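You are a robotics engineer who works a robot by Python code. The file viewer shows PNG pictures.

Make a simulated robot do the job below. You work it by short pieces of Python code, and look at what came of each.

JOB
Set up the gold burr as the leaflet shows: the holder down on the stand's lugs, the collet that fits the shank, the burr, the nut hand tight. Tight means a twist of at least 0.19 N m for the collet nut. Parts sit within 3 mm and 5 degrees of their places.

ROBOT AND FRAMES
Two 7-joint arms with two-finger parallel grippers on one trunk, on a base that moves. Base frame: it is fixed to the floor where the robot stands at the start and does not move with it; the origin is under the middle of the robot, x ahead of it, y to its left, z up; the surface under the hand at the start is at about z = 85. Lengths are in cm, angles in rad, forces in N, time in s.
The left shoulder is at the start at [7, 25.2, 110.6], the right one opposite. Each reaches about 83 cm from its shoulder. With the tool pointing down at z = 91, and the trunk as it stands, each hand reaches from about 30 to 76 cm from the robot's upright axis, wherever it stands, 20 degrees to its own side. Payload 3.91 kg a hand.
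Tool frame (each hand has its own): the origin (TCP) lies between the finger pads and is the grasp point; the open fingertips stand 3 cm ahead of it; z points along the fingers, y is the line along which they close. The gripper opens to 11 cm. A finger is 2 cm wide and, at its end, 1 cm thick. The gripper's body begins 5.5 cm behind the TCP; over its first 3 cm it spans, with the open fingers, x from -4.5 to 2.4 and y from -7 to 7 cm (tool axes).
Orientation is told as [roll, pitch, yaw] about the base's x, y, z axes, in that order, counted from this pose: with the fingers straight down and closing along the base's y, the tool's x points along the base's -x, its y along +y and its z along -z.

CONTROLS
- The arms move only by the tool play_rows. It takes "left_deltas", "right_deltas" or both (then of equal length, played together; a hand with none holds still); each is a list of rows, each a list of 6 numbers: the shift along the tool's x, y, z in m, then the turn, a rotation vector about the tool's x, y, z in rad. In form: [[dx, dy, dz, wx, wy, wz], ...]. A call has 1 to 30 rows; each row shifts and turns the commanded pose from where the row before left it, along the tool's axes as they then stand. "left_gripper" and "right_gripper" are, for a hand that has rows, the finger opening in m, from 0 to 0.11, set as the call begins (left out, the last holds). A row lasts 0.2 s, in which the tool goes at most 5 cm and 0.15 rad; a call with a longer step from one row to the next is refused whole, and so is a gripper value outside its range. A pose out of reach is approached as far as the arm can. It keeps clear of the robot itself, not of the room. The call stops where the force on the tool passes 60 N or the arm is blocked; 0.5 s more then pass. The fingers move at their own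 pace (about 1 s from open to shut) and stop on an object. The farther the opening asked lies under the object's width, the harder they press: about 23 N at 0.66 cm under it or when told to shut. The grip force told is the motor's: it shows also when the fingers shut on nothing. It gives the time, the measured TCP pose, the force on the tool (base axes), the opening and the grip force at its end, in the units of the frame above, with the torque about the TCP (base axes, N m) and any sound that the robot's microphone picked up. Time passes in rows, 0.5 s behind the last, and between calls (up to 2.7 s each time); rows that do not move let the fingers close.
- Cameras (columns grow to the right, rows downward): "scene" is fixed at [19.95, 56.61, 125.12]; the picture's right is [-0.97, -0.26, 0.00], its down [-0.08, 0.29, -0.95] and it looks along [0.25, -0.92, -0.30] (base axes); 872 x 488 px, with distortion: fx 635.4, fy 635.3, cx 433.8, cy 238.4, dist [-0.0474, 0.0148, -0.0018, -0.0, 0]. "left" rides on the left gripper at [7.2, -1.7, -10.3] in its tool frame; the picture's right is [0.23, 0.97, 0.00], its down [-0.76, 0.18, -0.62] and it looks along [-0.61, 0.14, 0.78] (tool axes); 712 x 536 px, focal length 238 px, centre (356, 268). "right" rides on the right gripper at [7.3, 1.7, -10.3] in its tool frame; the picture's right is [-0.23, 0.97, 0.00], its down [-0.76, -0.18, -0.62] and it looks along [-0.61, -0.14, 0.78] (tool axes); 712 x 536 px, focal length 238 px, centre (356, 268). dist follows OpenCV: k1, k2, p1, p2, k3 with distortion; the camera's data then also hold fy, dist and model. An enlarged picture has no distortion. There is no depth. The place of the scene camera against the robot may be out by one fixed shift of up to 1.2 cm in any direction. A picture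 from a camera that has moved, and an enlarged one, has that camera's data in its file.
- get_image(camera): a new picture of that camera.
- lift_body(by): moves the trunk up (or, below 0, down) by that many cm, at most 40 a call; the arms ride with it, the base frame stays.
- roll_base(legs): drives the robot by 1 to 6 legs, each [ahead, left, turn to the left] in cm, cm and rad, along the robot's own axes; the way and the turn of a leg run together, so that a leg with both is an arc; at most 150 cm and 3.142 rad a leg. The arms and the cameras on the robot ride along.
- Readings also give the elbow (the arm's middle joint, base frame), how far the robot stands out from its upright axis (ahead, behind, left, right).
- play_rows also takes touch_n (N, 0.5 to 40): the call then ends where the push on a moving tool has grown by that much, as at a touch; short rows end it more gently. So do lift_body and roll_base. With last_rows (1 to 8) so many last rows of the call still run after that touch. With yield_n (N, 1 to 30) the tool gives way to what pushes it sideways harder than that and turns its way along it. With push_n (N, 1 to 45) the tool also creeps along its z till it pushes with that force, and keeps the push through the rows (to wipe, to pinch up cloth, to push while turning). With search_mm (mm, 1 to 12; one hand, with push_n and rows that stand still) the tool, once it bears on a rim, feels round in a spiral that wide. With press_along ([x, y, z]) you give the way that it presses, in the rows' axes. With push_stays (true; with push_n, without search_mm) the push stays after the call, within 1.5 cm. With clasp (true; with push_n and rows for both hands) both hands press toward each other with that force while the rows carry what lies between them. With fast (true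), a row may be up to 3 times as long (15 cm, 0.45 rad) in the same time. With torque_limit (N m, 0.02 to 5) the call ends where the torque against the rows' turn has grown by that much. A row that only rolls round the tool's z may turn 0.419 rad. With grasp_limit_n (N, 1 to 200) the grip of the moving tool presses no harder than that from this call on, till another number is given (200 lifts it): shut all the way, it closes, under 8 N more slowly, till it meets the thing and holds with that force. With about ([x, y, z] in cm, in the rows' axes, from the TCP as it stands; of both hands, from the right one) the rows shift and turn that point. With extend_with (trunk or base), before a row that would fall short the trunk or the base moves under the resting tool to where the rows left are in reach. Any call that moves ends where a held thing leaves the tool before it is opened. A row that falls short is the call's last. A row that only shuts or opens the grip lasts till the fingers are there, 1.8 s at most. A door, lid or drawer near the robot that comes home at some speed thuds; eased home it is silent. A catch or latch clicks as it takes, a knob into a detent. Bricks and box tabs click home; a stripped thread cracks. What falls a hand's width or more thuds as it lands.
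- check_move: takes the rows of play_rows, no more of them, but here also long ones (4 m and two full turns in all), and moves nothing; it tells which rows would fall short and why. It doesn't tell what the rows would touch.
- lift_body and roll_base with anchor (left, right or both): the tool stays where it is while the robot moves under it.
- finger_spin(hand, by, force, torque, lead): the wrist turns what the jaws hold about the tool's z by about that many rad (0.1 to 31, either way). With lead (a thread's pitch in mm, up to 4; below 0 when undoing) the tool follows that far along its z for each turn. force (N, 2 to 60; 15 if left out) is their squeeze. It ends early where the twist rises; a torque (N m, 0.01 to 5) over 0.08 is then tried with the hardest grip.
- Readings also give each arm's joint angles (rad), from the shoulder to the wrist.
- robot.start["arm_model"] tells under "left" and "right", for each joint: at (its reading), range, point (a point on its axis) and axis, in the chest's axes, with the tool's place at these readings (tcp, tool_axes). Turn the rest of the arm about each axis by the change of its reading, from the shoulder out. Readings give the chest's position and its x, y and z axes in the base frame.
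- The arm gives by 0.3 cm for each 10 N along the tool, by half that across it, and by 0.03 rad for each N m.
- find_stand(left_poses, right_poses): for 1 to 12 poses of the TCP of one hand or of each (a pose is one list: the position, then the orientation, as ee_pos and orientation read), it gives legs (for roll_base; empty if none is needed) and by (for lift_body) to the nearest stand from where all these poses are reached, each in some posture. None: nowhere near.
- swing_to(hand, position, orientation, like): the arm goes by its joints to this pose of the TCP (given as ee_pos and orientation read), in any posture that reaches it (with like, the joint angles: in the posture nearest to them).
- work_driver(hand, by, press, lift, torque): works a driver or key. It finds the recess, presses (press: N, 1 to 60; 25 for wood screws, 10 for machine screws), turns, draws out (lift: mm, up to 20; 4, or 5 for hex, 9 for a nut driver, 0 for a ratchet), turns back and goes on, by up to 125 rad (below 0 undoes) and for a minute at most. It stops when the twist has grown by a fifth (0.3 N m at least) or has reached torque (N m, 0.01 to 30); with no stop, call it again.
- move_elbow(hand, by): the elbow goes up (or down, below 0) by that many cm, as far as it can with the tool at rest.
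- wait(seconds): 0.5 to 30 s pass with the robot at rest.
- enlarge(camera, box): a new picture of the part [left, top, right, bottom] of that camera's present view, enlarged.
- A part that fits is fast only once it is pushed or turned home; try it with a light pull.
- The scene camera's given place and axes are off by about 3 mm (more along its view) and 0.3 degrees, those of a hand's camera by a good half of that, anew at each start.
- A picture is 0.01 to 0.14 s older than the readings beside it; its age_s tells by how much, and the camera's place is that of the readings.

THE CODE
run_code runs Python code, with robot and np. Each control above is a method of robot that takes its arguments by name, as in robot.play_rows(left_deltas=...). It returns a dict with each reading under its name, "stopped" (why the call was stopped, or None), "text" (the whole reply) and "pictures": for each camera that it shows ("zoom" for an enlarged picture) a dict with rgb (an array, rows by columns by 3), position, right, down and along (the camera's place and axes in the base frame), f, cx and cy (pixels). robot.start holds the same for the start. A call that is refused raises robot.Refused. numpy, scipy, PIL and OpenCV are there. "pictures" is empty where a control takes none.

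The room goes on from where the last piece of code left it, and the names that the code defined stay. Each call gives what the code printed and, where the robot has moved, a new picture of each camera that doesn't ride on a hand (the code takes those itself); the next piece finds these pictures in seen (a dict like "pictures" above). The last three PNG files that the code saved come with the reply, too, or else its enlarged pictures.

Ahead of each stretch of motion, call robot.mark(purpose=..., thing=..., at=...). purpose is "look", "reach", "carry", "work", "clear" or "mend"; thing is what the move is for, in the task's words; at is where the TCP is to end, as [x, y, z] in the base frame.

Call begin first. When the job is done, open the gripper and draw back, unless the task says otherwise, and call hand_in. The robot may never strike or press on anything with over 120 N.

Request:
begin()

```text
The code runs in /workdir/runs/start0.
time: 0.0
left_ee_pos: [35.96, -6.13, 121.68]
left_orientation: [0.001, 0.002, 0.0]
left_contact_force: [0.3, 0.2, 0.8]
left_wrist_torque: [-0.01, -0.03, 0.03]
left_width: 11.0
left_gripper_force: 0.2
left_joint angles: [2.541, -0.04, -1.129, 1.429, -1.129, 2.011, -1.468]
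left_elbow: [36.14, 21.3, 126.49]
right_ee_pos: [29.85, -39.82, 109.61]
right_orientation: [0.0, 0.001, -0.002]
right_contact_force: [-0.1, -0.9, -0.2]
right_wrist_torque: [0.01, 0.0, 0.02]
right_width: 10.99
right_gripper_force: 0.0
right_joint angles: [0.71, 1.672, 0.419, 2.264, 2.073, -1.962, 0.808]
right_elbow: [8.77, -58.08, 115.67]
trunk travel left (down, up): [-37.1, 14.4]
robot x, y, heading: [-0.25, 0.03, 0.001]
stands out: [43.8, 30.1, 31.4, 65.4]
chest position: [5.23, 0.05, 111.55]
chest axes: [[0.8721, 0.0, -0.4893], [0.0, 1.0, 0.0], [0.4893, 0.0, 0.8721]]
at 0 s; pictures: scene
```

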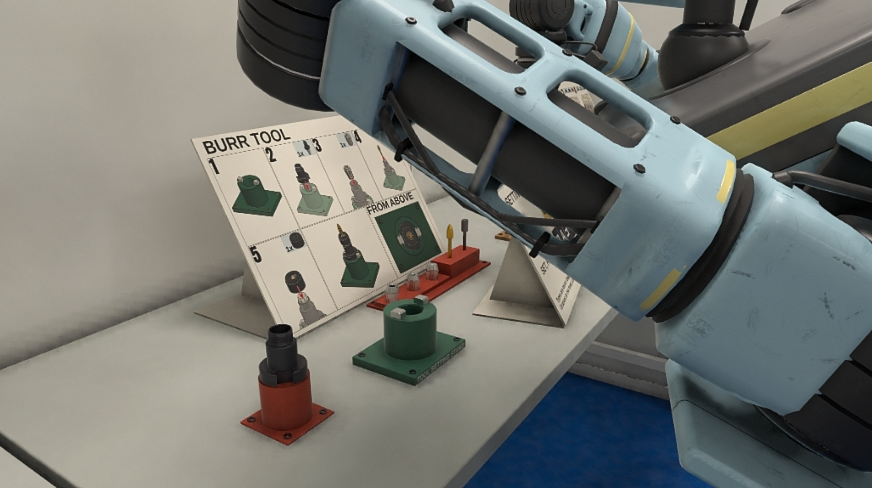

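```python
from PIL import Image
import json
def save(p,n):
    Image.fromarray(np.asarray(p['rgb']).astype(np.uint8)).save(n)
print(robot.start.keys())
print(robot.start['arm_model'])
z=robot.enlarge(camera='scene',box=[180,110,480,340]);save(z['pictures']['zoom'],'a.png')
print({k:v for k,v in z['pictures']['zoom'].items() if k!='rgb'}, z['pictures']['zoom']['rgb'].shape)
L0=robot.get_image(camera='left');save(L0['pictures']['left'],'b.png')
R0=robot.get_image(camera='right');save(R0['pictures']['right'],'c.png')
print({k:v for k,v in L0['pictures']['left'].items() if k!='rgb'})
```

```text
dict_keys(['stopped', 'text', 'time', 'left_ee_pos', 'left_orientation', 'left_contact_force', 'left_wrist_torque', 'left_width', 'left_gripper_force', 'left_joint angles', 'left_elbow', 'right_ee_pos', 'right_orientation', 'right_contact_force', 'right_wrist_torque', 'right_width', 'right_gripper_force', 'right_joint angles', 'right_elbow', 'trunk travel left (down, up)', 'robot x, y, heading', 'stands out', 'chest position', 'chest axes', 'pictures', 'arm_model'])
{'left': {'at': [2.5419, -0.03997, -1.12993, 1.42908, -1.12905, 2.00992, -1.46835], 'range': [[-1.15192, 2.96706], [-0.40143, 2.56563], [-2.56563, 2.56563], [0.03491, 2.51327], [-2.86234, 2.86234], [-2.00713, 2.00713], [-3.00197, 3.00197]], 'point': [[2.0, 18.2, 0.0], [2.0, 25.2, 0.0], [7.63, 24.8, 8.24], [19.65, 21.16, 28.08], [18.64, 12.57, 33.64], [12.6, -6.23, 40.44], [15.29, -6.23, 35.65]], 'axis': [[0.0, -1.0, 0.0], [-0.8255, 0.0, 0.5644], [-0.5639, 0.0399, -0.8249], [0.737, -0.4264, -0.5245], [0.2892, 0.9002, -0.3254], [0.8673, -0.1025, 0.4871], [-0.4897, 0.0002, 0.8719]], 'slides': [False, False, False, False, False, False, False], 'tcp': [21.9, -6.24, 23.88], 'tool_axes': [[-0.8719, 0.0003, -0.4897], [0.0004, 1.0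, -0.0001], [0.4897, -0.0002, -0.8719]]}, 'right': {'at': [0.7107, 1.6722, 0.41853, 2.26422, 2.07275, -1.96105, 0.80756], 'range': [[-1.15192, 2.96706], [-0.40143, 2.56563], [-2.56563, 2.56563], [0.03491, 2.51327], [-2.86234, 2.86234], [-2.00713, 2.00713], [-3.00197, 3.00197]], 'point': [[2.0, -18.2, 0.0], [2.0, -25.2, 0.0], [1.34, -35.13, 0.77], [1.09, -58.19, 5.26], [5.42, -53.84, 13.51], [13.19, -39.9, 26.98], [15.88, -39.9, 22.19]], 'axis': [[0.0, -1.0, 0.0], [-0.7579, 0.0, -0.6524], [-0.066, -0.9949, 0.0767], [-0.901, 0.0925, 0.4239], [0.372, 0.6675, 0.645], [0.6292, -0.6922, 0.3535], [0.4896, -0.0002, -0.8719]], 'slides': [False, False, False, False, False, False, False], 'tcp': [22.49, -39.9, 10.42], 'tool_axes': [[-0.8719, 0.0013, -0.4896], [0.0012, 1.0, 0.0005], [0.4896, -0.0002, -0.8719]]}}
{'position': array([ 19.95,  56.61, 125.12]), 'right': array([-0.9661, -0.258 ,  0.    ]), 'down': array([-0.078 ,  0.2921, -0.9532]), 'along': array([ 0.246 , -0.9209, -0.3023]), 'f': 1334.5, 'cx': 656.3, 'cy': 271.4, 'age_s': 0.084} (487, 872, 3)
{'position': array([ 28.81,  -7.95, 132.1 ]), 'right': array([-0.2275,  0.9738, -0.0011]), 'down': array([0.7611, 0.1785, 0.6236]), 'along': array([ 0.6075,  0.141 , -0.7817]), 'f': 237.7, 'cx': 356.0, 'cy': 268.0, 'age_s': 0.033}
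at 0 s; pictures: a.png, b.png, c.png
```

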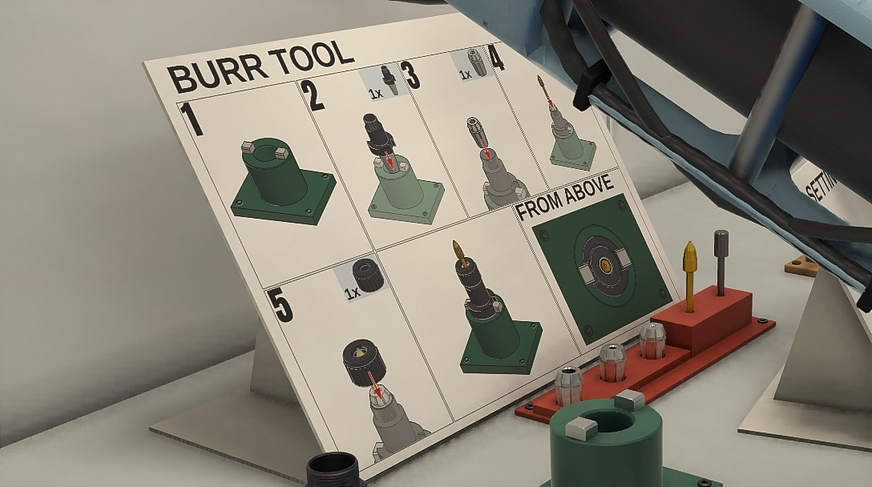

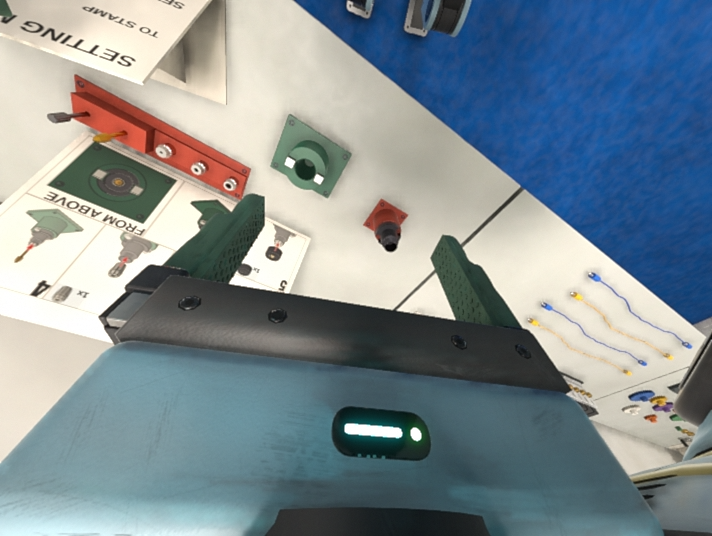

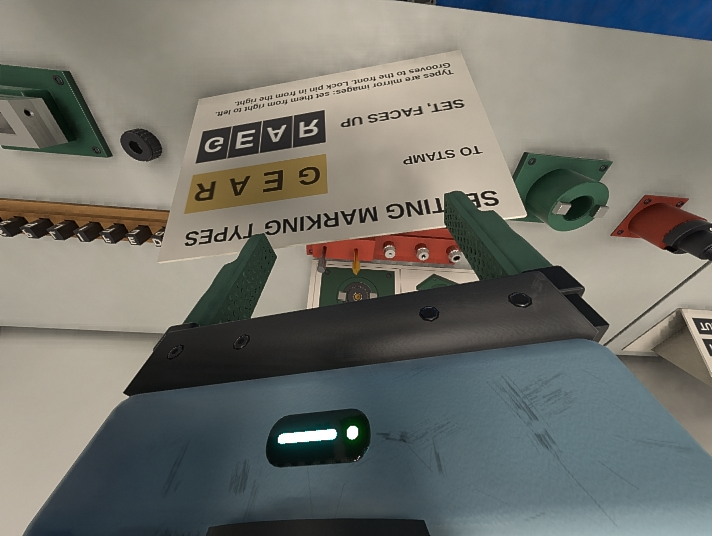

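```python
def Z(cam,box,n=None):
    p=robot.enlarge(camera=cam,box=box)['pictures']['zoom']
    if n: save(p,n)
    return p
z1=Z('scene',[255,125,415,225],'a.png')
z2=Z('scene',[240,200,440,335],'b.png')
z3=Z('left',[0,130,200,320],'c.png')
```

```text
at 0 s; pictures: a.png, b.png, c.png
```

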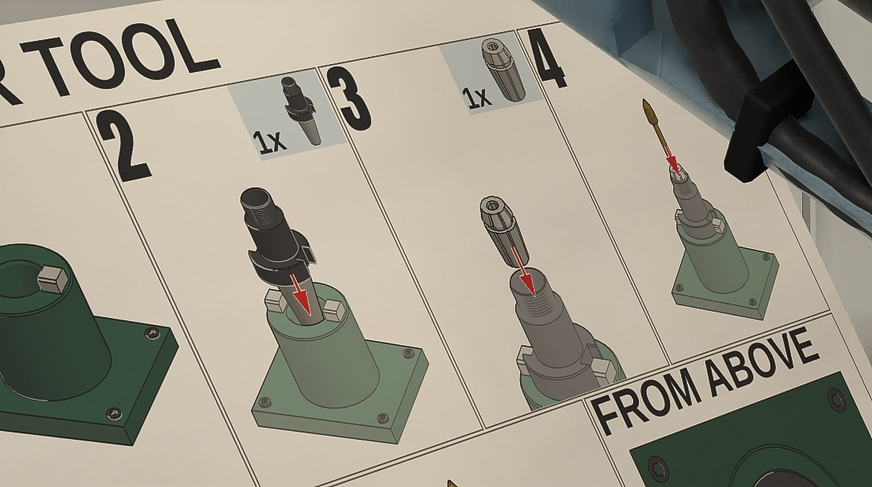

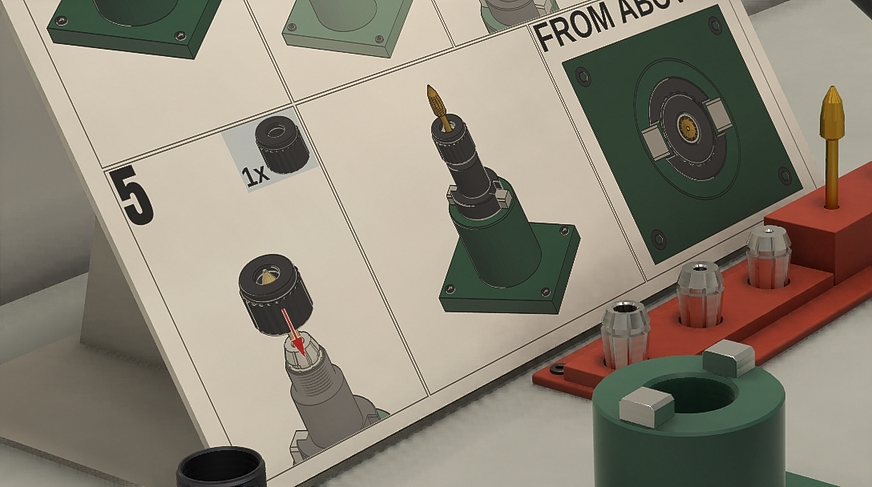

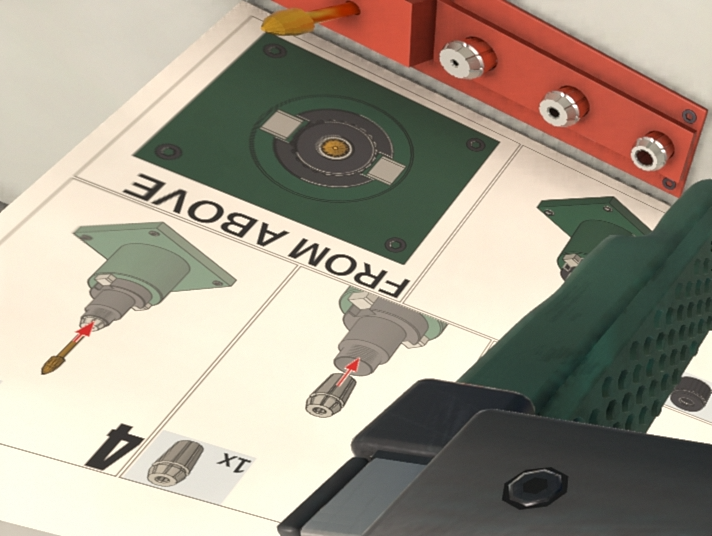

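```python
s_rack=Z('scene',[360,210,505,315],'a.png')
s_stand=Z('scene',[340,280,485,390],'b.png')
s_hold=Z('scene',[215,315,360,450],'c.png')
```

```text
at 0 s; pictures: a.png, b.png, c.png
```

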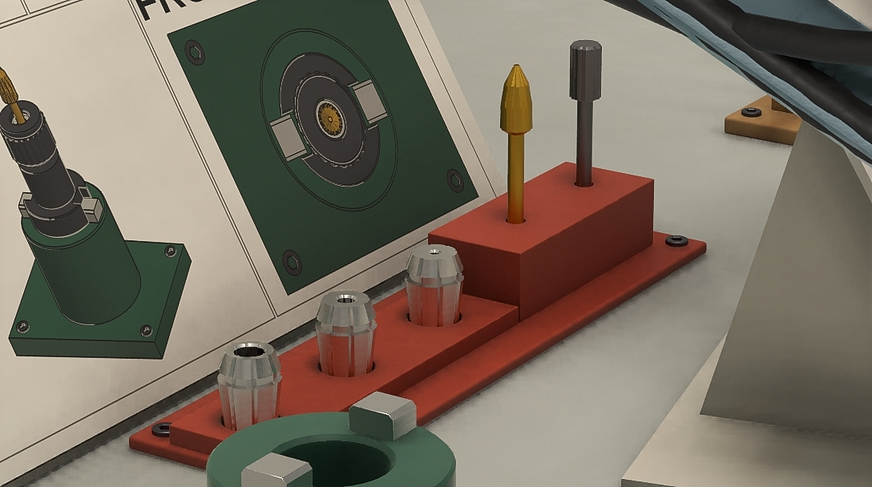

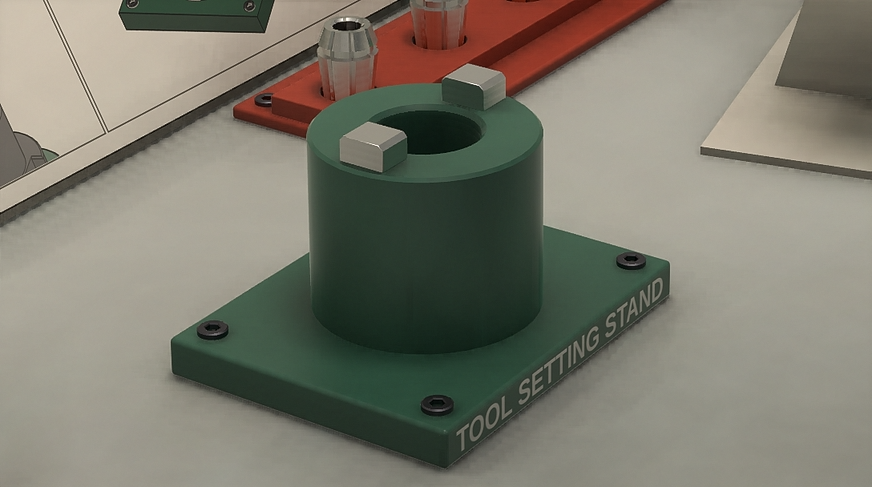

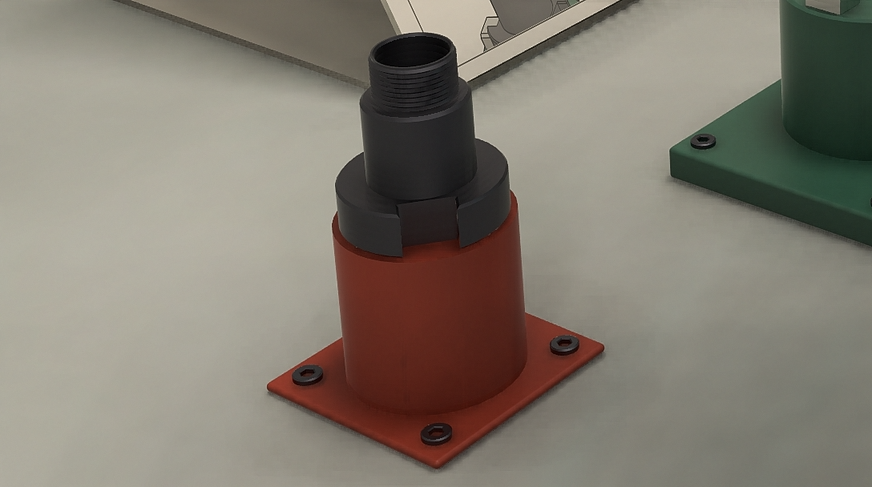

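```python
l_rack=Z('left',[135,115,255,205],'a.png')
l_stand=Z('left',[255,110,375,200],'b.png')
l_hold=Z('left',[330,180,450,270],'c.png')
```

```text
at 0 s; pictures: a.png, b.png, c.png
```

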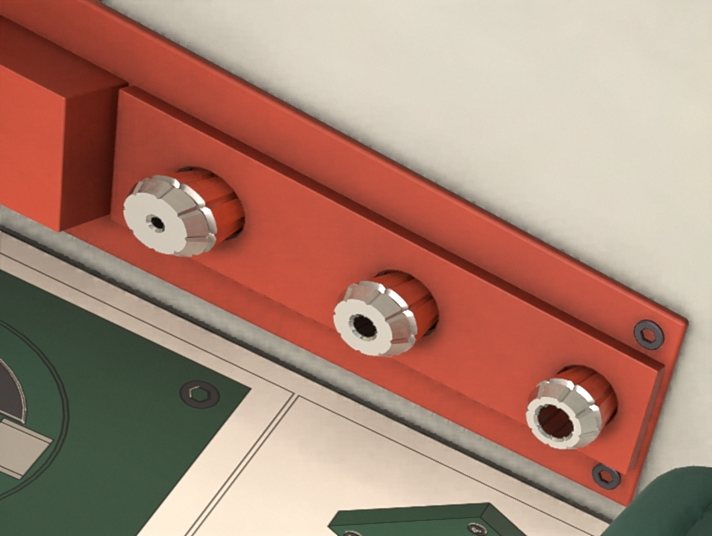

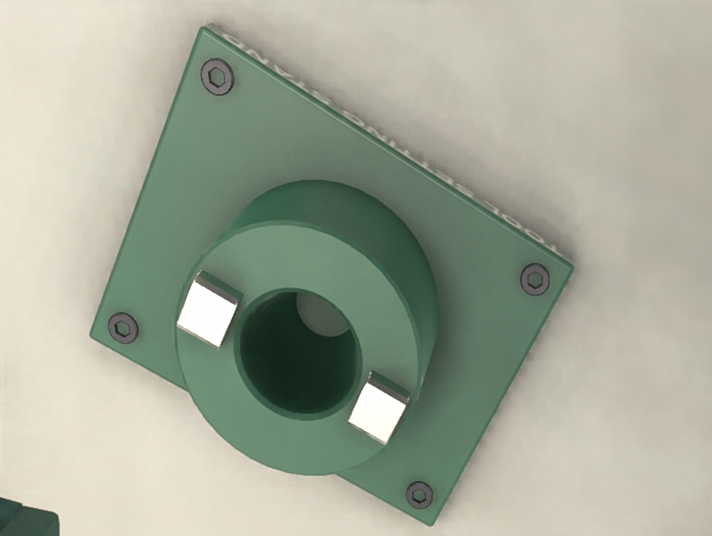

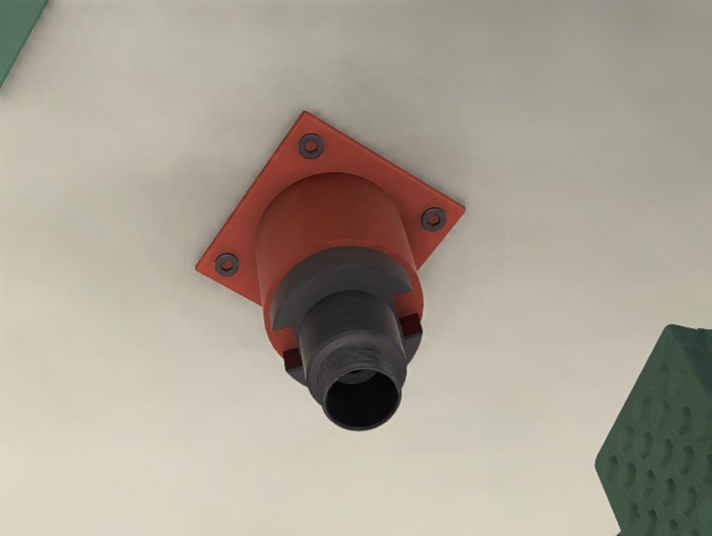

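```python
r_nut=Z('right',[85,100,205,190],'a.png')
r_rack=Z('right',[300,200,480,335],'b.png')
r_stand=Z('right',[505,135,712,290],'c.png')
```

```text
at 0 s; pictures: a.png, b.png, c.png
```

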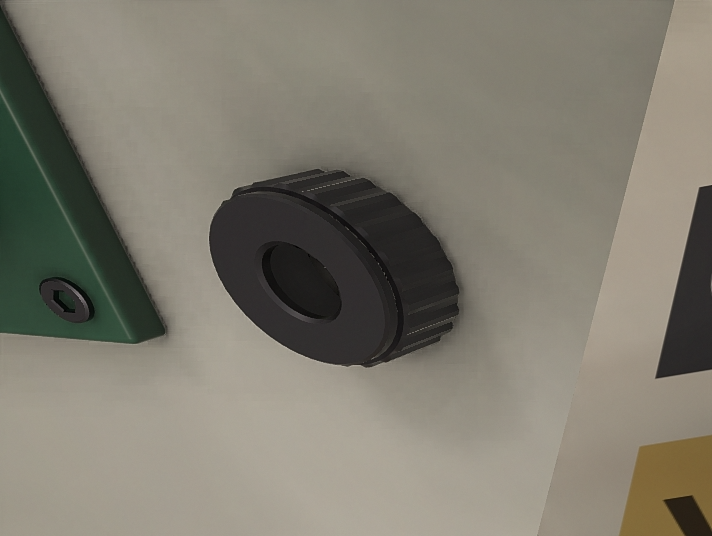

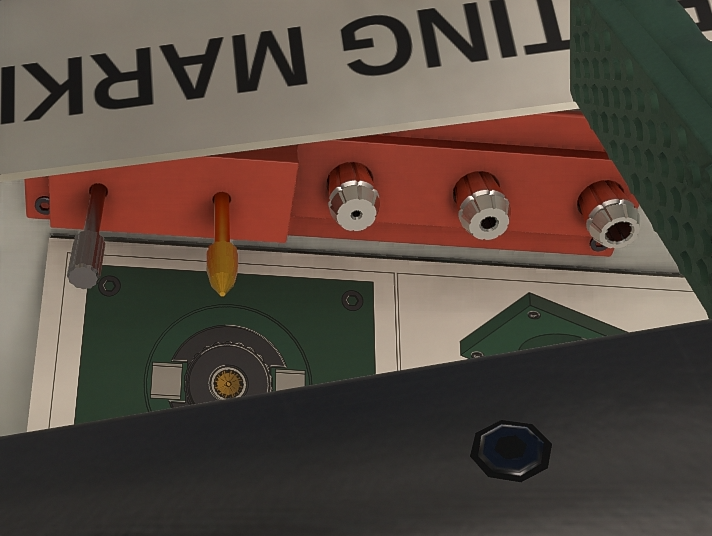

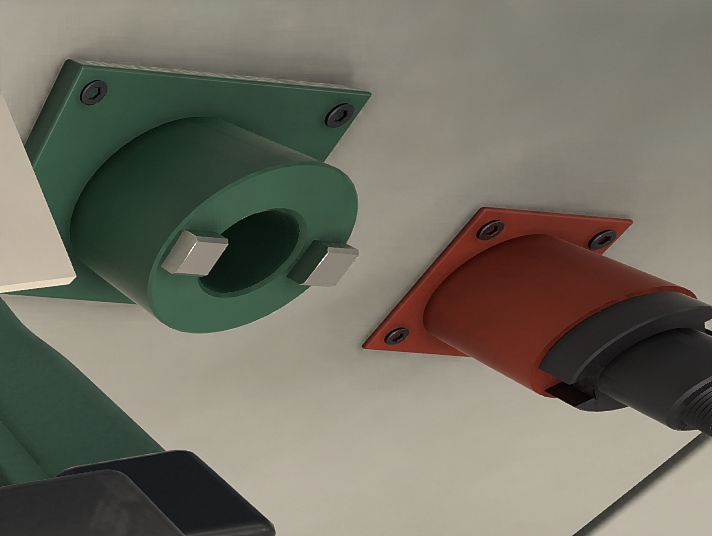

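```python
from scipy.spatial.transform import Rotation as Rot
from scipy.optimize import least_squares
import cv2
np.set_printoptions(precision=3,suppress=True,linewidth=150)
def ray(p,u,v):
    d=np.array(p['along'])+np.array(p['right'])*(u-p['cx'])/p['f']+np.array(p['down'])*(v-p['cy'])/p['f']
    return np.array(p['position'],float),d/np.linalg.norm(d)
def proj(p,X):
    d=np.asarray(X,float)-np.array(p['position'])
    z=d@np.array(p['along'])
    return np.stack([p['cx']+p['f']*(d@np.array(p['right']))/z,p['cy']+p['f']*(d@np.array(p['down']))/z],-1)
def tri(*obs):
    A=np.zeros((3,3));b=np.zeros(3);rs=[]
    for p,u,v in obs:
        o,d=ray(p,u,v);M=np.eye(3)-np.outer(d,d);A+=M;b+=M@o;rs.append((o,M))
    X=np.linalg.solve(A,b)
    return X,np.array([np.linalg.norm(M@(X-o)) for o,M in rs])
def onz(p,u,v,z):
    o,d=ray(p,u,v);return o+d*(z-o[2])/d[2]
pts={
'st_TOOL':[(s_stand,437,403),(l_stand,535,279),(r_stand,339,115)],
'st_STAND':[(s_stand,631,259),(l_stand,217,76),(r_stand,93,92)],
'st_back':[(s_stand,212,328),(l_stand,419,494)],
'cup_f':[(s_hold,436,432),(l_hold,433,219),(r_stand,602,240)],
'cup_r':[(s_hold,564,343),(l_hold,311,146),(r_stand,490,230)],
'cup_b':[(l_hold,227,264),(r_stand,397,336)],
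'lugA':[(s_stand,373,134),(l_stand,378,411),(r_stand,332,266)],
'lugB':[(s_stand,474,74),(l_stand,207,311),(r_stand,196,255)],
'holdtop':[(s_hold,412,51),(l_hold,361,399)],
'c_big':[(s_rack,250,349),(l_rack,553,423),(r_rack,619,231)],
'c_mid':[(s_rack,346,298),(l_rack,362,326),(r_rack,488,223)],
'c_small':[(s_rack,435,251),(l_rack,156,222),(r_rack,356,214)],
'burr_tip':[(s_rack,517,65),(r_rack,222,295),(z3,262,27)],
'burr_foot':[(s_rack,516,221),(r_rack,222,199),(z3,349,9)],
}
for k,o in pts.items():
    print(k,*tri(*o))
    if len(o)==3: print('      hands only',*tri(*o[1:]))
print('nut',onz(r_nut,301,281,87),onz(r_nut,301,281,86.5))
```

```text
st_TOOL [39.737 -7.673 86.931] [0.217 0.293 0.3  ]
      hands only [39.955 -7.37  86.186] [0.064 0.064]
st_STAND [ 36.588 -17.258  86.989] [0.235 0.328 0.29 ]
      hands only [ 36.778 -17.085  86.215] [0.075 0.075]
st_back [46.985 -9.763 87.362] [0.027 0.027]
cup_f [48.853  6.682 85.937] [0.196 0.215 0.272]
      hands only [49.139  7.128 85.272] [0.032 0.032]
cup_r [47.175  1.599 85.974] [0.209 0.245 0.295]
      hands only [47.468  2.01  85.255] [0.045 0.045]
cup_b [52.573  0.327 85.315] [0.035 0.035]
lugA [ 42.559 -11.23   92.932] [0.275 0.264 0.34 ]
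      hands only [ 42.788 -11.001  92.281] [0.091 0.091]
lugB [ 41.021 -16.028  92.883] [0.335 0.339 0.384]
      hands only [ 41.282 -15.827  92.091] [0.08 0.08]
holdtop [50.46   3.473 96.505] [0.064 0.064]
c_big [ 48.769 -27.312  89.352] [0.302 0.318 0.344]
      hands only [ 49.166 -27.31   88.555] [0.091 0.091]
c_mid [ 47.077 -32.487  89.374] [0.305 0.328 0.321]
      hands only [ 47.463 -32.576  88.545] [0.056 0.056]
c_small [ 45.358 -37.601  89.428] [0.308 0.366 0.32 ]
      hands only [ 45.783 -37.812  88.495] [0.047 0.047]
burr_tip [ 43.658 -42.741  94.936] [0.306 0.272 0.338]
      hands only [ 44.031 -43.045  94.155] [0.003 0.003]
burr_foot [ 43.711 -42.801  89.033] [0.215 0.295 0.306]
      hands only [ 44.062 -43.074  88.258] [0.147 0.147]
nut [ 23.029 -66.714  87.   ] [ 23.033 -67.148  86.5  ]
at 0 s; pictures: none, as the robot has not moved
```

```python
S0=robot.start['pictures']['scene']
sfull=Z('scene',[0,0,872,488],'a.png')
print({k:v for k,v in sfull.items() if k!='rgb'})
lf1=Z('left',[160,180,320,300],'b.png')
lf2=Z('left',[400,220,560,340],'c.png')
```

```text
{'position': array([ 19.95,  56.61, 125.12]), 'right': array([-0.966, -0.258,  0.   ]), 'down': array([-0.078,  0.292, -0.953]), 'along': array([ 0.246, -0.921, -0.302]), 'f': 618.7, 'cx': 433.7, 'cy': 236.7, 'age_s': 0.084}
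at 0 s; pictures: a.png, b.png, c.png
```

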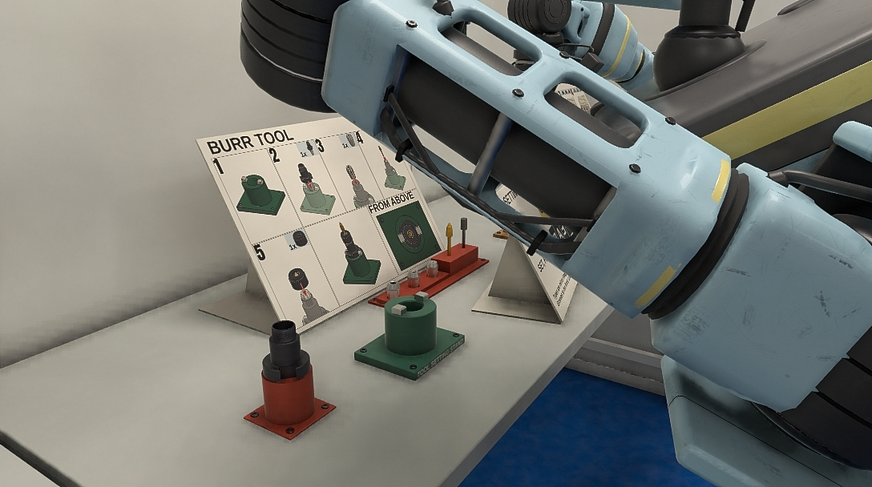

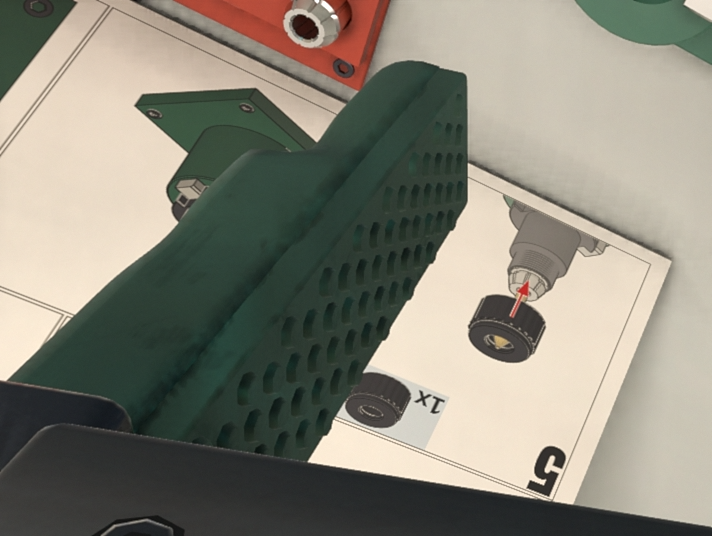

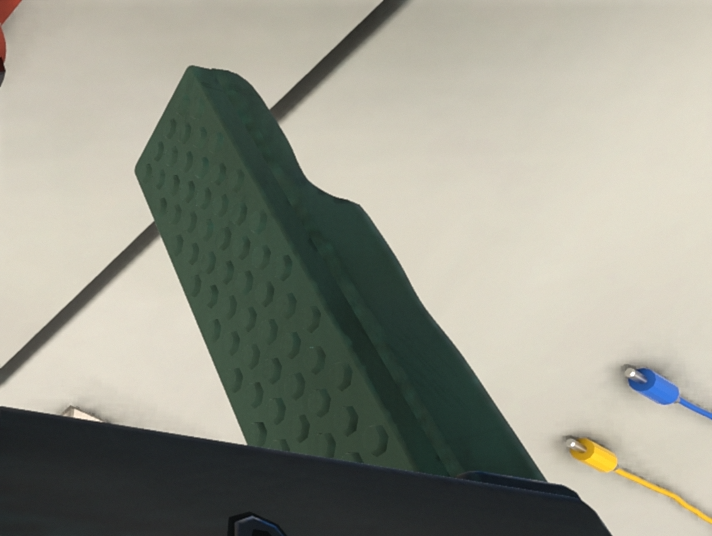

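```python
R0m=np.diag([-1.,1,-1])
def Rtool(o): return Rot.from_euler('xyz',o).as_matrix()@R0m
def pose(r,h): return np.array(r[h+'_ee_pos'],float),Rtool(r[h+'_orientation'])
pl,Rl=pose(robot.start,'left');pr,Rr=pose(robot.start,'right')
def onplane_tool(p,u,v,P,R,ax,val):
    o,d=ray(p,u,v);o=R.T@(o-P);d=R.T@d
    return o+d*(val-o[ax])/d[ax]
for p,u,v,y in[(lf1,466,73,-5.5),(lf1,467,200,-5.5),(lf2,191,66,5.5),(lf2,135,171,5.5),(lf2,248,444,5.5),(lf2,415,468,5.5),(lf1,309,461,-5.5)]:
    print(onplane_tool(p,u,v,pl,Rl,1,y),onplane_tool(p,u,v,pl,Rl,2,3))
def camname(p):
    P=np.array(p['position'])
    if np.linalg.norm(P-[19.95,56.61,125.12])<0.1: return 's'
    return 'l' if P[1]>-20 else 'r'
def adj(p,t,w):
    q=dict(p);R=Rot.from_rotvec(w).as_matrix()
    q['position']=np.array(p['position'])+t
    for k in('right','down','along'):q[k]=R@np.array(p[k])
    return q
names=list(pts)
def res(x):
    c={'s':x[0:6],'l':x[6:12],'r':x[12:18]};X=x[18:].reshape(-1,3);r=[]
    for k,Xk in zip(names,X):
        for p,u,v in pts[k]:
            cc=c[camname(p)];r+=list((proj(adj(p,cc[:3],cc[3:]),Xk)-[u,v])/1.5)
    r+=list(x[0:3]/0.7)+list(x[3:6]/0.004)+list(x[6:9]/0.12)+list(x[9:12]/0.0025)+list(x[12:15]/0.12)+list(x[15:18]/0.0025)
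    D=dict(zip(names,X))
    for a,b in[('st_TOOL','st_STAND'),('st_TOOL','st_back'),('cup_f','cup_r'),('cup_f','cup_b'),('lugA','lugB'),('c_big','c_mid'),('c_mid','c_small')]: r.append((D[a][2]-D[b][2])/0.01)
    return np.array(r)
x0=np.r_[np.zeros(18),np.concatenate([tri(*pts[k])[0] for k in names])]
sol=least_squares(res,x0);print(sol.cost,sol.x[:18].reshape(3,6))
D=dict(zip(names,sol.x[18:].reshape(-1,3)))
for k in D:print(k,D[k])
C0={'s':sol.x[0:6],'l':sol.x[6:12],'r':sol.x[12:18]}
def A0(p):
    c=C0[camname(p)];return adj(p,c[:3],c[3:])
Lp=A0(L0['pictures']['left']);Rp=A0(R0['pictures']['right'])
print('leaflet low left',tri((A0(lf1),671,260),(A0(sfull),297,335)))
print('FROM ABOVE screws',tri((A0(z3),396,245),(A0(s_rack),195,52)),tri((A0(z3),475,144),(A0(s_rack),291,262),(A0(r_rack),351,299)),tri((A0(z3),274,51),(A0(s_rack),456,180),(A0(r_rack),109,285)))
print('other leaflet top corner',tri((Lp,141,83),(Rp,526,216),(A0(sfull),497,188)))
```

```text
[ 1.184 -5.5    2.011] [ 0.708 -5.794  3.   ]
[-0.587 -5.5    2.017] [-1.201 -5.792  3.   ]
[0.667 5.5   3.081] [0.706 5.456 3.   ]
[-1.297  5.5    3.083] [-1.244  5.455  3.   ]
[-1.269  5.5   -2.369] [-6.905 10.382  3.   ]
[ 0.701  5.5   -4.206] [-6.816 13.993  3.   ]
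[-0.674 -5.5   -2.97 ] [-6.97  -8.462  3.   ]
10.315048919728147 [[ 0.007  0.509 -0.654  0.002 -0.001  0.   ]
 [-0.054 -0.031 -0.008  0.     0.001 -0.001]
 [ 0.054  0.016  0.027  0.     0.    -0.   ]]
st_TOOL [39.902 -7.411 86.281]
st_STAND [ 36.737 -17.104  86.282]
st_back [47.325 -9.832 86.281]
cup_f [49.076  7.068 85.337]
cup_r [47.398  1.94  85.337]
cup_b [52.524  0.293 85.337]
lugA [ 42.764 -11.024  92.308]
lugB [ 41.211 -15.87   92.306]
holdtop [50.795  3.678 95.654]
c_big [ 49.064 -27.316  88.681]
c_mid [ 47.361 -32.556  88.681]
c_small [ 45.651 -37.749  88.681]
burr_tip [ 43.957 -43.007  94.245]
burr_foot [ 43.98  -43.055  88.233]
leaflet low left (array([ 57.897, -11.56 ,  86.381]), array([0.295, 0.295]))
FROM ABOVE screws (array([ 55.201, -39.79 ,  94.797]), array([0.004, 0.004])) (array([ 51.268, -38.664,  87.414]), array([0.041, 0.064, 0.025])) (array([ 47.879, -49.126,  87.466]), array([0.034, 0.02 , 0.018]))
other leaflet top corner (array([ 33.459, -27.591, 104.225]), array([0.275, 0.221, 0.277]))
at 0 s; pictures: none, as the robot has not moved
```

```python
print(L0['text']);print(L0.keys())
for h,P,R,p in[('l',pl,Rl,L0['pictures']['left']),('r',pr,Rr,R0['pictures']['right']),('l',pl,Rl,lf1)]:
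    print(h,R.T@(p['position']-P),R.T@p['right'],R.T@p['down'],R.T@p['along'])
rf1=Z('right',[170,220,330,340],'a.png')
rf2=Z('right',[420,180,580,300],'b.png')
l_leaf=Z('left',[0,0,260,195],'c.png')
```

```text
taken
dict_keys(['stopped', 'text', 'taken', 'pictures'])
l [  7.171  -1.81  -10.407] [0.227 0.974 0.003] [-0.76   0.179 -0.625] [-0.609  0.14   0.781]
r [  7.124   1.756 -10.403] [-0.228  0.974 -0.001] [-0.759 -0.178 -0.626] [-0.61  -0.142  0.78 ]
l [  7.171  -1.81  -10.407] [0.227 0.974 0.003] [-0.76   0.179 -0.625] [-0.609  0.14   0.781]
at 0 s; pictures: a.png, b.png, c.png
```

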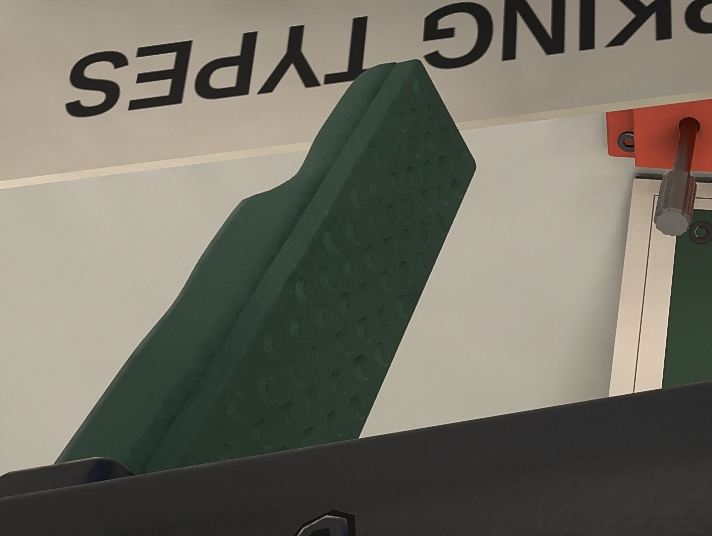

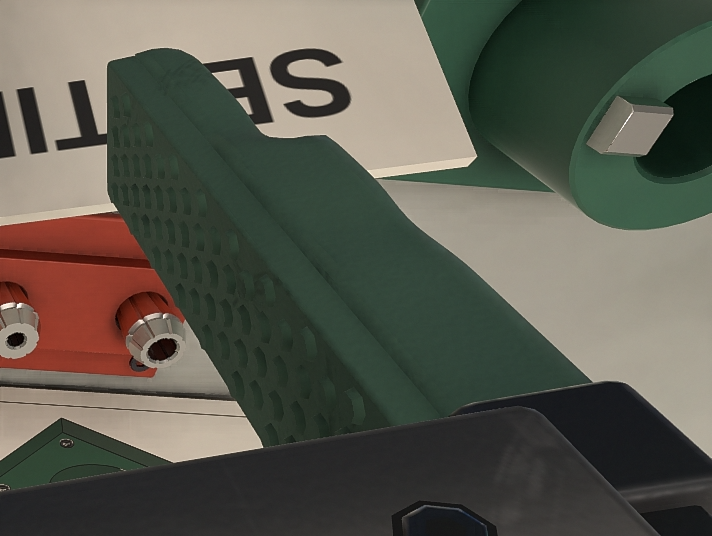

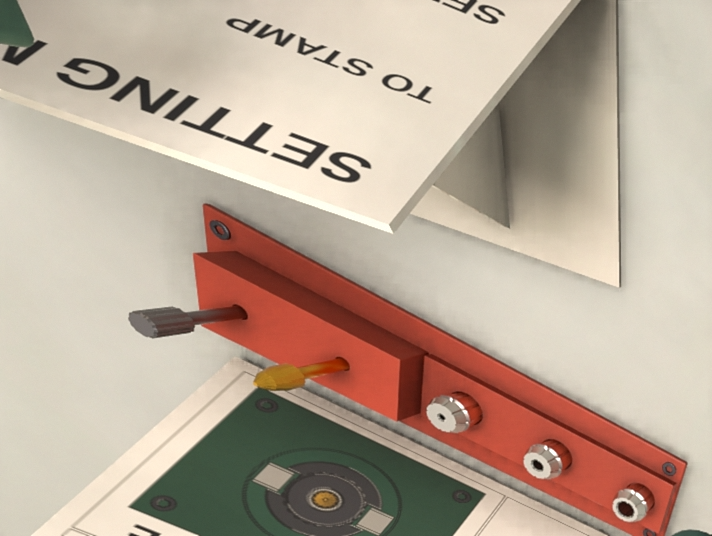

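```python
for p,u,v,y in[(rf1,418,59,-5.5),(rf1,476,166,-5.5),(rf2,108,63,5.5),(rf2,108,192,5.5)]:
    print(onplane_tool(p,u,v,pr,Rr,1,y),onplane_tool(p,u,v,pr,Rr,2,3),onplane_tool(p,u,v,pr,Rr,2,2.7))
c1,e=tri((A0(l_leaf),391,233),(A0(rf2),470,166));print('corner',c1,e)
c1b,e=tri((A0(l_leaf),388,222),(A0(rf2),476,156));print('corner',c1b,e)
print('other top corner',onz(Rp,160,262,c1[2]),'bottom',onz(Rp,459,51,85.3),onz(Rp,198,98,85.3))
# burr leaflet plane
a,b,c=np.array([55.201,-39.79,94.797]),np.array([51.268,-38.664,87.414]),np.array([47.879,-49.126,87.466])
n=np.cross(a-b,c-b);n/=np.linalg.norm(n);print(n)
def onpl(p,u,v,X,n):
    o,d=ray(p,u,v);return o+d*((X-o)@n)/(d@n)
print(onpl(A0(sfull),196,138,a,n),onpl(A0(lf1),671,260,a,n),onpl(A0(l_leaf),238,358,a,n))
sb=Z('scene',[425,215,485,260],'a.png')
sc=Z('scene',[378,255,448,305],'b.png')
lc=Z('left',[150,138,245,198],'c.png')
print(sb['f'],sc['f'],lc['f'])
```

```text
[ 1.094 -5.5    2.435] [ 0.828 -5.819  3.   ] [ 0.969 -5.65   2.7  ]
[-0.788 -5.5    2.422] [-1.144 -5.827  3.   ] [-0.959 -5.657  2.7  ]
[0.892 5.5   2.866] [0.829 5.538 3.   ] [0.97  5.453 2.7  ]
[-1.012  5.5    2.877] [-1.087  5.535  3.   ] [-0.903  5.45   2.7  ]
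corner [ 33.753 -27.509 103.722] [0.061 0.061]
corner [ 33.479 -27.492 103.794] [0.014 0.014]
other top corner [ 30.98  -57.32  103.722] bottom [ 23.17  -26.649  85.3  ] [ 20.312 -56.755  85.3  ]
[ 0.832 -0.272 -0.484]
[ 72.927 -15.854 111.795] [ 58.909 -11.603  85.349] [ 46.048 -51.363  85.577]
6869.5 6180.2 1781.7
at 0 s; pictures: a.png, b.png, c.png
```

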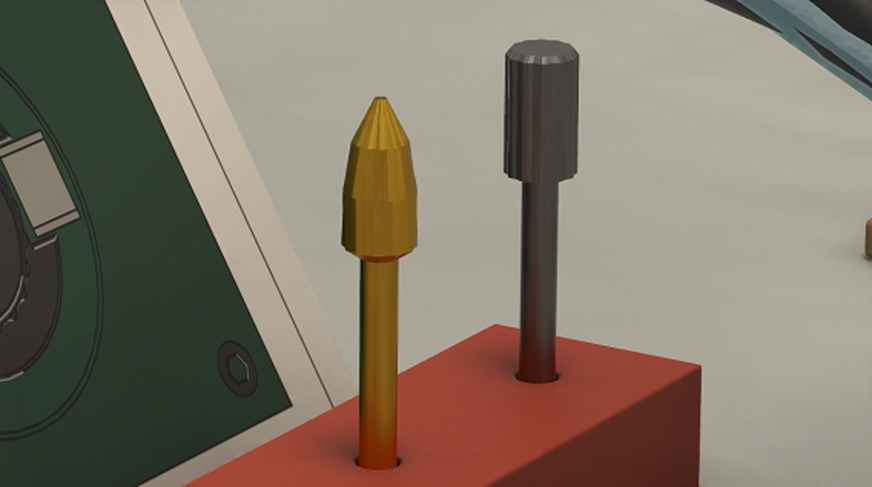

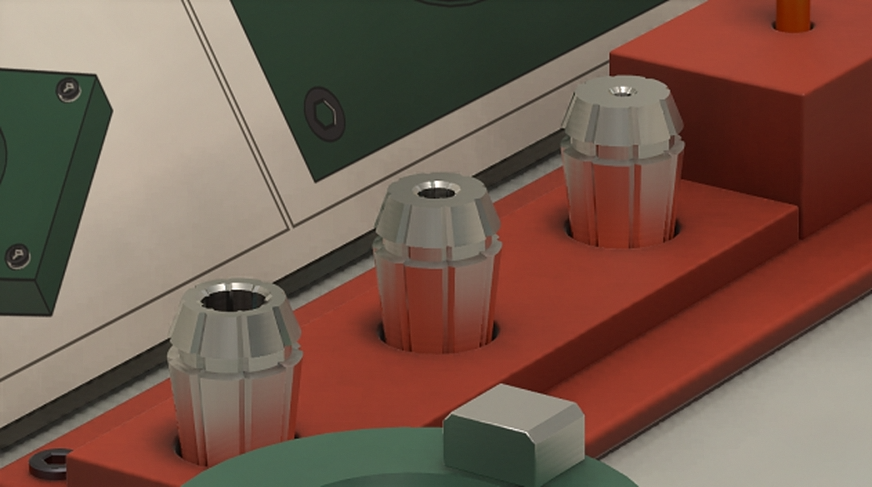

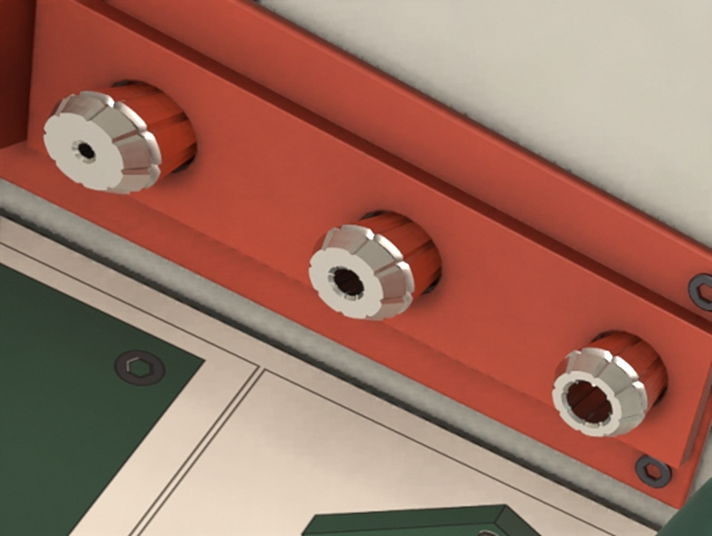

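```python
def circ(c,z,r,n=48,R=None):
    t=np.linspace(0,2*np.pi,n,endpoint=False)
    return np.stack([c[0]+r*np.cos(t),c[1]+r*np.sin(t),np.full(n,z)],1)
def overlay(p,sets,name,scale=1,crop=None):
    im=np.ascontiguousarray(np.asarray(p['rgb']).astype(np.uint8))
    if scale!=1: im=cv2.resize(im,None,fx=scale,fy=scale,interpolation=cv2.INTER_CUBIC)
    cols=[(0,255,255),(255,255,0),(255,0,255),(0,255,0),(255,128,0),(80,160,255)]
    for i,S in enumerate(sets):
        for u,v in np.atleast_2d(proj(p,S)):
            cv2.circle(im,(int(u*scale*16),int(v*scale*16)),14,cols[i%6],-1,cv2.LINE_AA,4)
    if crop: im=im[int(crop[1]*scale):int(crop[3]*scale),int(crop[0]*scale):int(crop[2]*scale)]
    Image.fromarray(im).save(name)
def bright(p,g=0.55):
    q=dict(p);q['rgb']=(255*(np.asarray(p['rgb'])/255.)**g).astype(np.uint8);return q
def axis_z(p,u,v,c):
    # height on the vertical axis through c nearest to the ray, and the distance
    o,d=ray(p,u,v);t=((np.array(c[:2])-o[:2])@d[:2])/(d[:2]@d[:2]);X=o+t*d
    return round(X[2],3),round(float(np.cross(np.r_[d[:2]/np.linalg.norm(d[:2]),0],np.r_[X[:2]-c[:2],0])[2]),3)
def cyl_hit(p,u,v,c,r):
    o,d=ray(p,u,v);oc=o[:2]-np.array(c[:2]);a=d[:2]@d[:2];b=oc@d[:2];cc=oc@oc-r*r
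    t=(-b-np.sqrt(max(0,b*b-a*cc)))/a;X=o+t*d
    return X,np.degrees(np.arctan2(X[1]-c[1],X[0]-c[0]))
H=np.array([50.80,3.68]);ST=np.array([42.01,-13.46])
sh=A0(Z('scene',[235,318,335,394]));lh=A0(Z('left',[360,210,420,255]))
save(bright(sh),'a.png');save(bright(lh),'b.png')
print(sh['rgb'].shape)
```

```text
(487, 872, 3)
at 0 s; pictures: a.png, b.png
```

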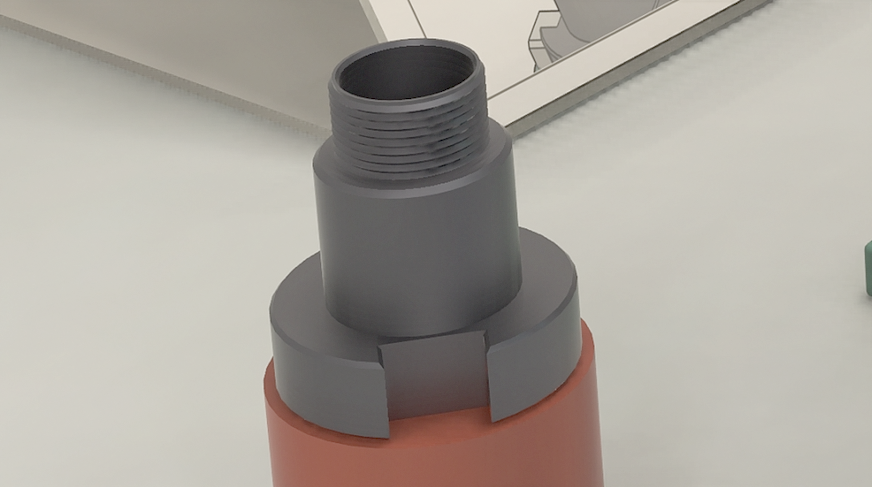

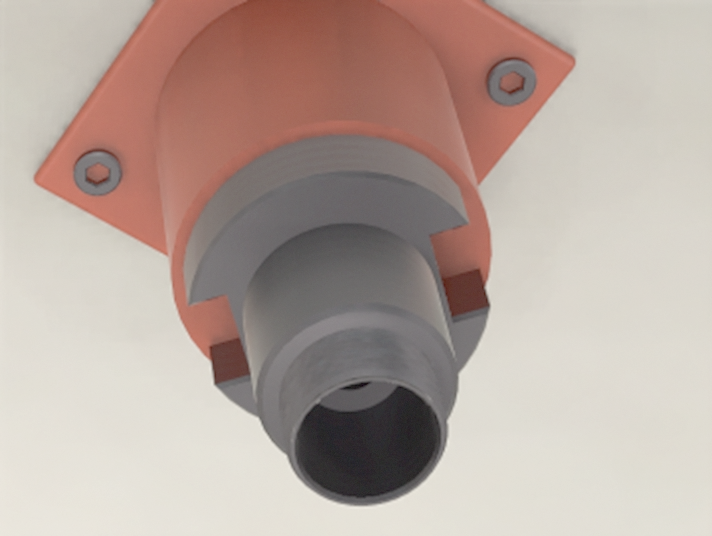

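```python
for n,u,v in[('top',406,72),('thrL',329,88),('thrR',485,70),('bodyL',313,165),('bodyR',513,142),('flL',270,312),('flR',578,278),('cupL',264,378),('cupR',595,345),('boreL',339,80),('boreR',474,66)]:
    print(n,axis_z(sh,u,v,H))
for u,v in[(389,438),(492,422),(384,369),(489,353)]: print(cyl_hit(sh,u,v,H,2.5))
print('body foot',cyl_hit(sh,428,336,H,1.6),'body top',cyl_hit(sh,420,196,H,1.6),'thr foot',cyl_hit(sh,418,180,H,1.25))
zf=91.2
print([onz(sh,u,v,zf) for u,v in[(379,346),(484,331)]])
q=[onz(lh,u,v,zf) for u,v in[(190,304),(216,385),(467,225),(489,308)]];print(np.array(q))
d=(q[2]+q[3]-q[0]-q[1])/2;print(np.degrees(np.arctan2(d[1],d[0])),np.mean(q,0))
sets=[circ(H,95.65,1.08),circ(H,95.5,1.25),circ(H,93.9,1.6),circ(H,91.2,1.6),circ(H,91.1,2.5),circ(H,89.85,2.5)]
overlay(bright(sh),sets,'a.png');overlay(bright(lh),sets,'b.png')
ss=A0(s_stand)
for n,u,v in[('L',307,135),('R',543,128),('holeL',364,132),('holeR',487,128)]:print(n,axis_z(ss,u,v,ST))
overlay(A0(l_stand),[circ(ST,91.4,3.25),circ(ST,91.5,1.65),np.array([D['lugA'],D['lugB']])],'c.png')
print(np.array([onz(A0(l_stand),u,v,92.2) for u,v in[(199,276),(240,295),(219,347),(177,326),(369,377),(409,398),(387,445),(348,424)]]))
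```

```text
top (np.float64(95.639), -0.01)
thrL (np.float64(95.52), 1.222)
thrR (np.float64(95.527), -1.268)
bodyL (np.float64(94.187), 1.582)
bodyR (np.float64(94.178), -1.629)
flL (np.float64(91.65), 2.474)
flR (np.float64(91.562), -2.526)
cupL (np.float64(90.461), 2.669)
cupR (np.float64(90.275), -2.729)
boreL (np.float64(95.639), 1.054)
boreR (np.float64(95.618), -1.097)
(array([50.237,  6.116, 90.344]), np.float64(103.01884776864982))
(array([48.851,  5.246, 90.348]), np.float64(141.22127817806108))
(array([50.221,  6.112, 91.602]), np.float64(103.3943610420469))
(array([48.826,  5.214, 91.599]), np.float64(142.15339975421648))
body foot (array([49.99 ,  5.06 , 91.656]), np.float64(120.40126460014736)) body top (array([49.942,  5.031, 94.182]), np.float64(122.42064039860763)) thr foot (array([50.126,  4.733, 94.295]), np.float64(122.63427573484562))
[array([51.031,  4.839, 91.2  ]), array([49.589,  3.95 , 91.2  ])]
[[51.576  1.383 91.2  ]
 [53.009  2.258 91.2  ]
 [49.108  5.387 91.2  ]
 [50.513  6.276 91.2  ]]
121.74466027172274 [51.052  3.826 91.2  ]
L (np.float64(91.47), 3.397)
R (np.float64(91.551), -3.382)
holeL (np.float64(91.48), 1.764)
holeR (np.float64(91.533), -1.772)
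[[ 40.405 -16.114  92.2  ]
 [ 40.633 -15.029  92.2  ]
 [ 42.098 -15.488  92.2  ]
 [ 41.807 -16.621  92.2  ]
 [ 41.961 -11.426  92.2  ]
 [ 42.273 -10.274  92.2  ]
 [ 43.707 -10.691  92.2  ]
 [ 43.37  -11.836  92.2  ]]
at 0 s; pictures: a.png, b.png, c.png
```

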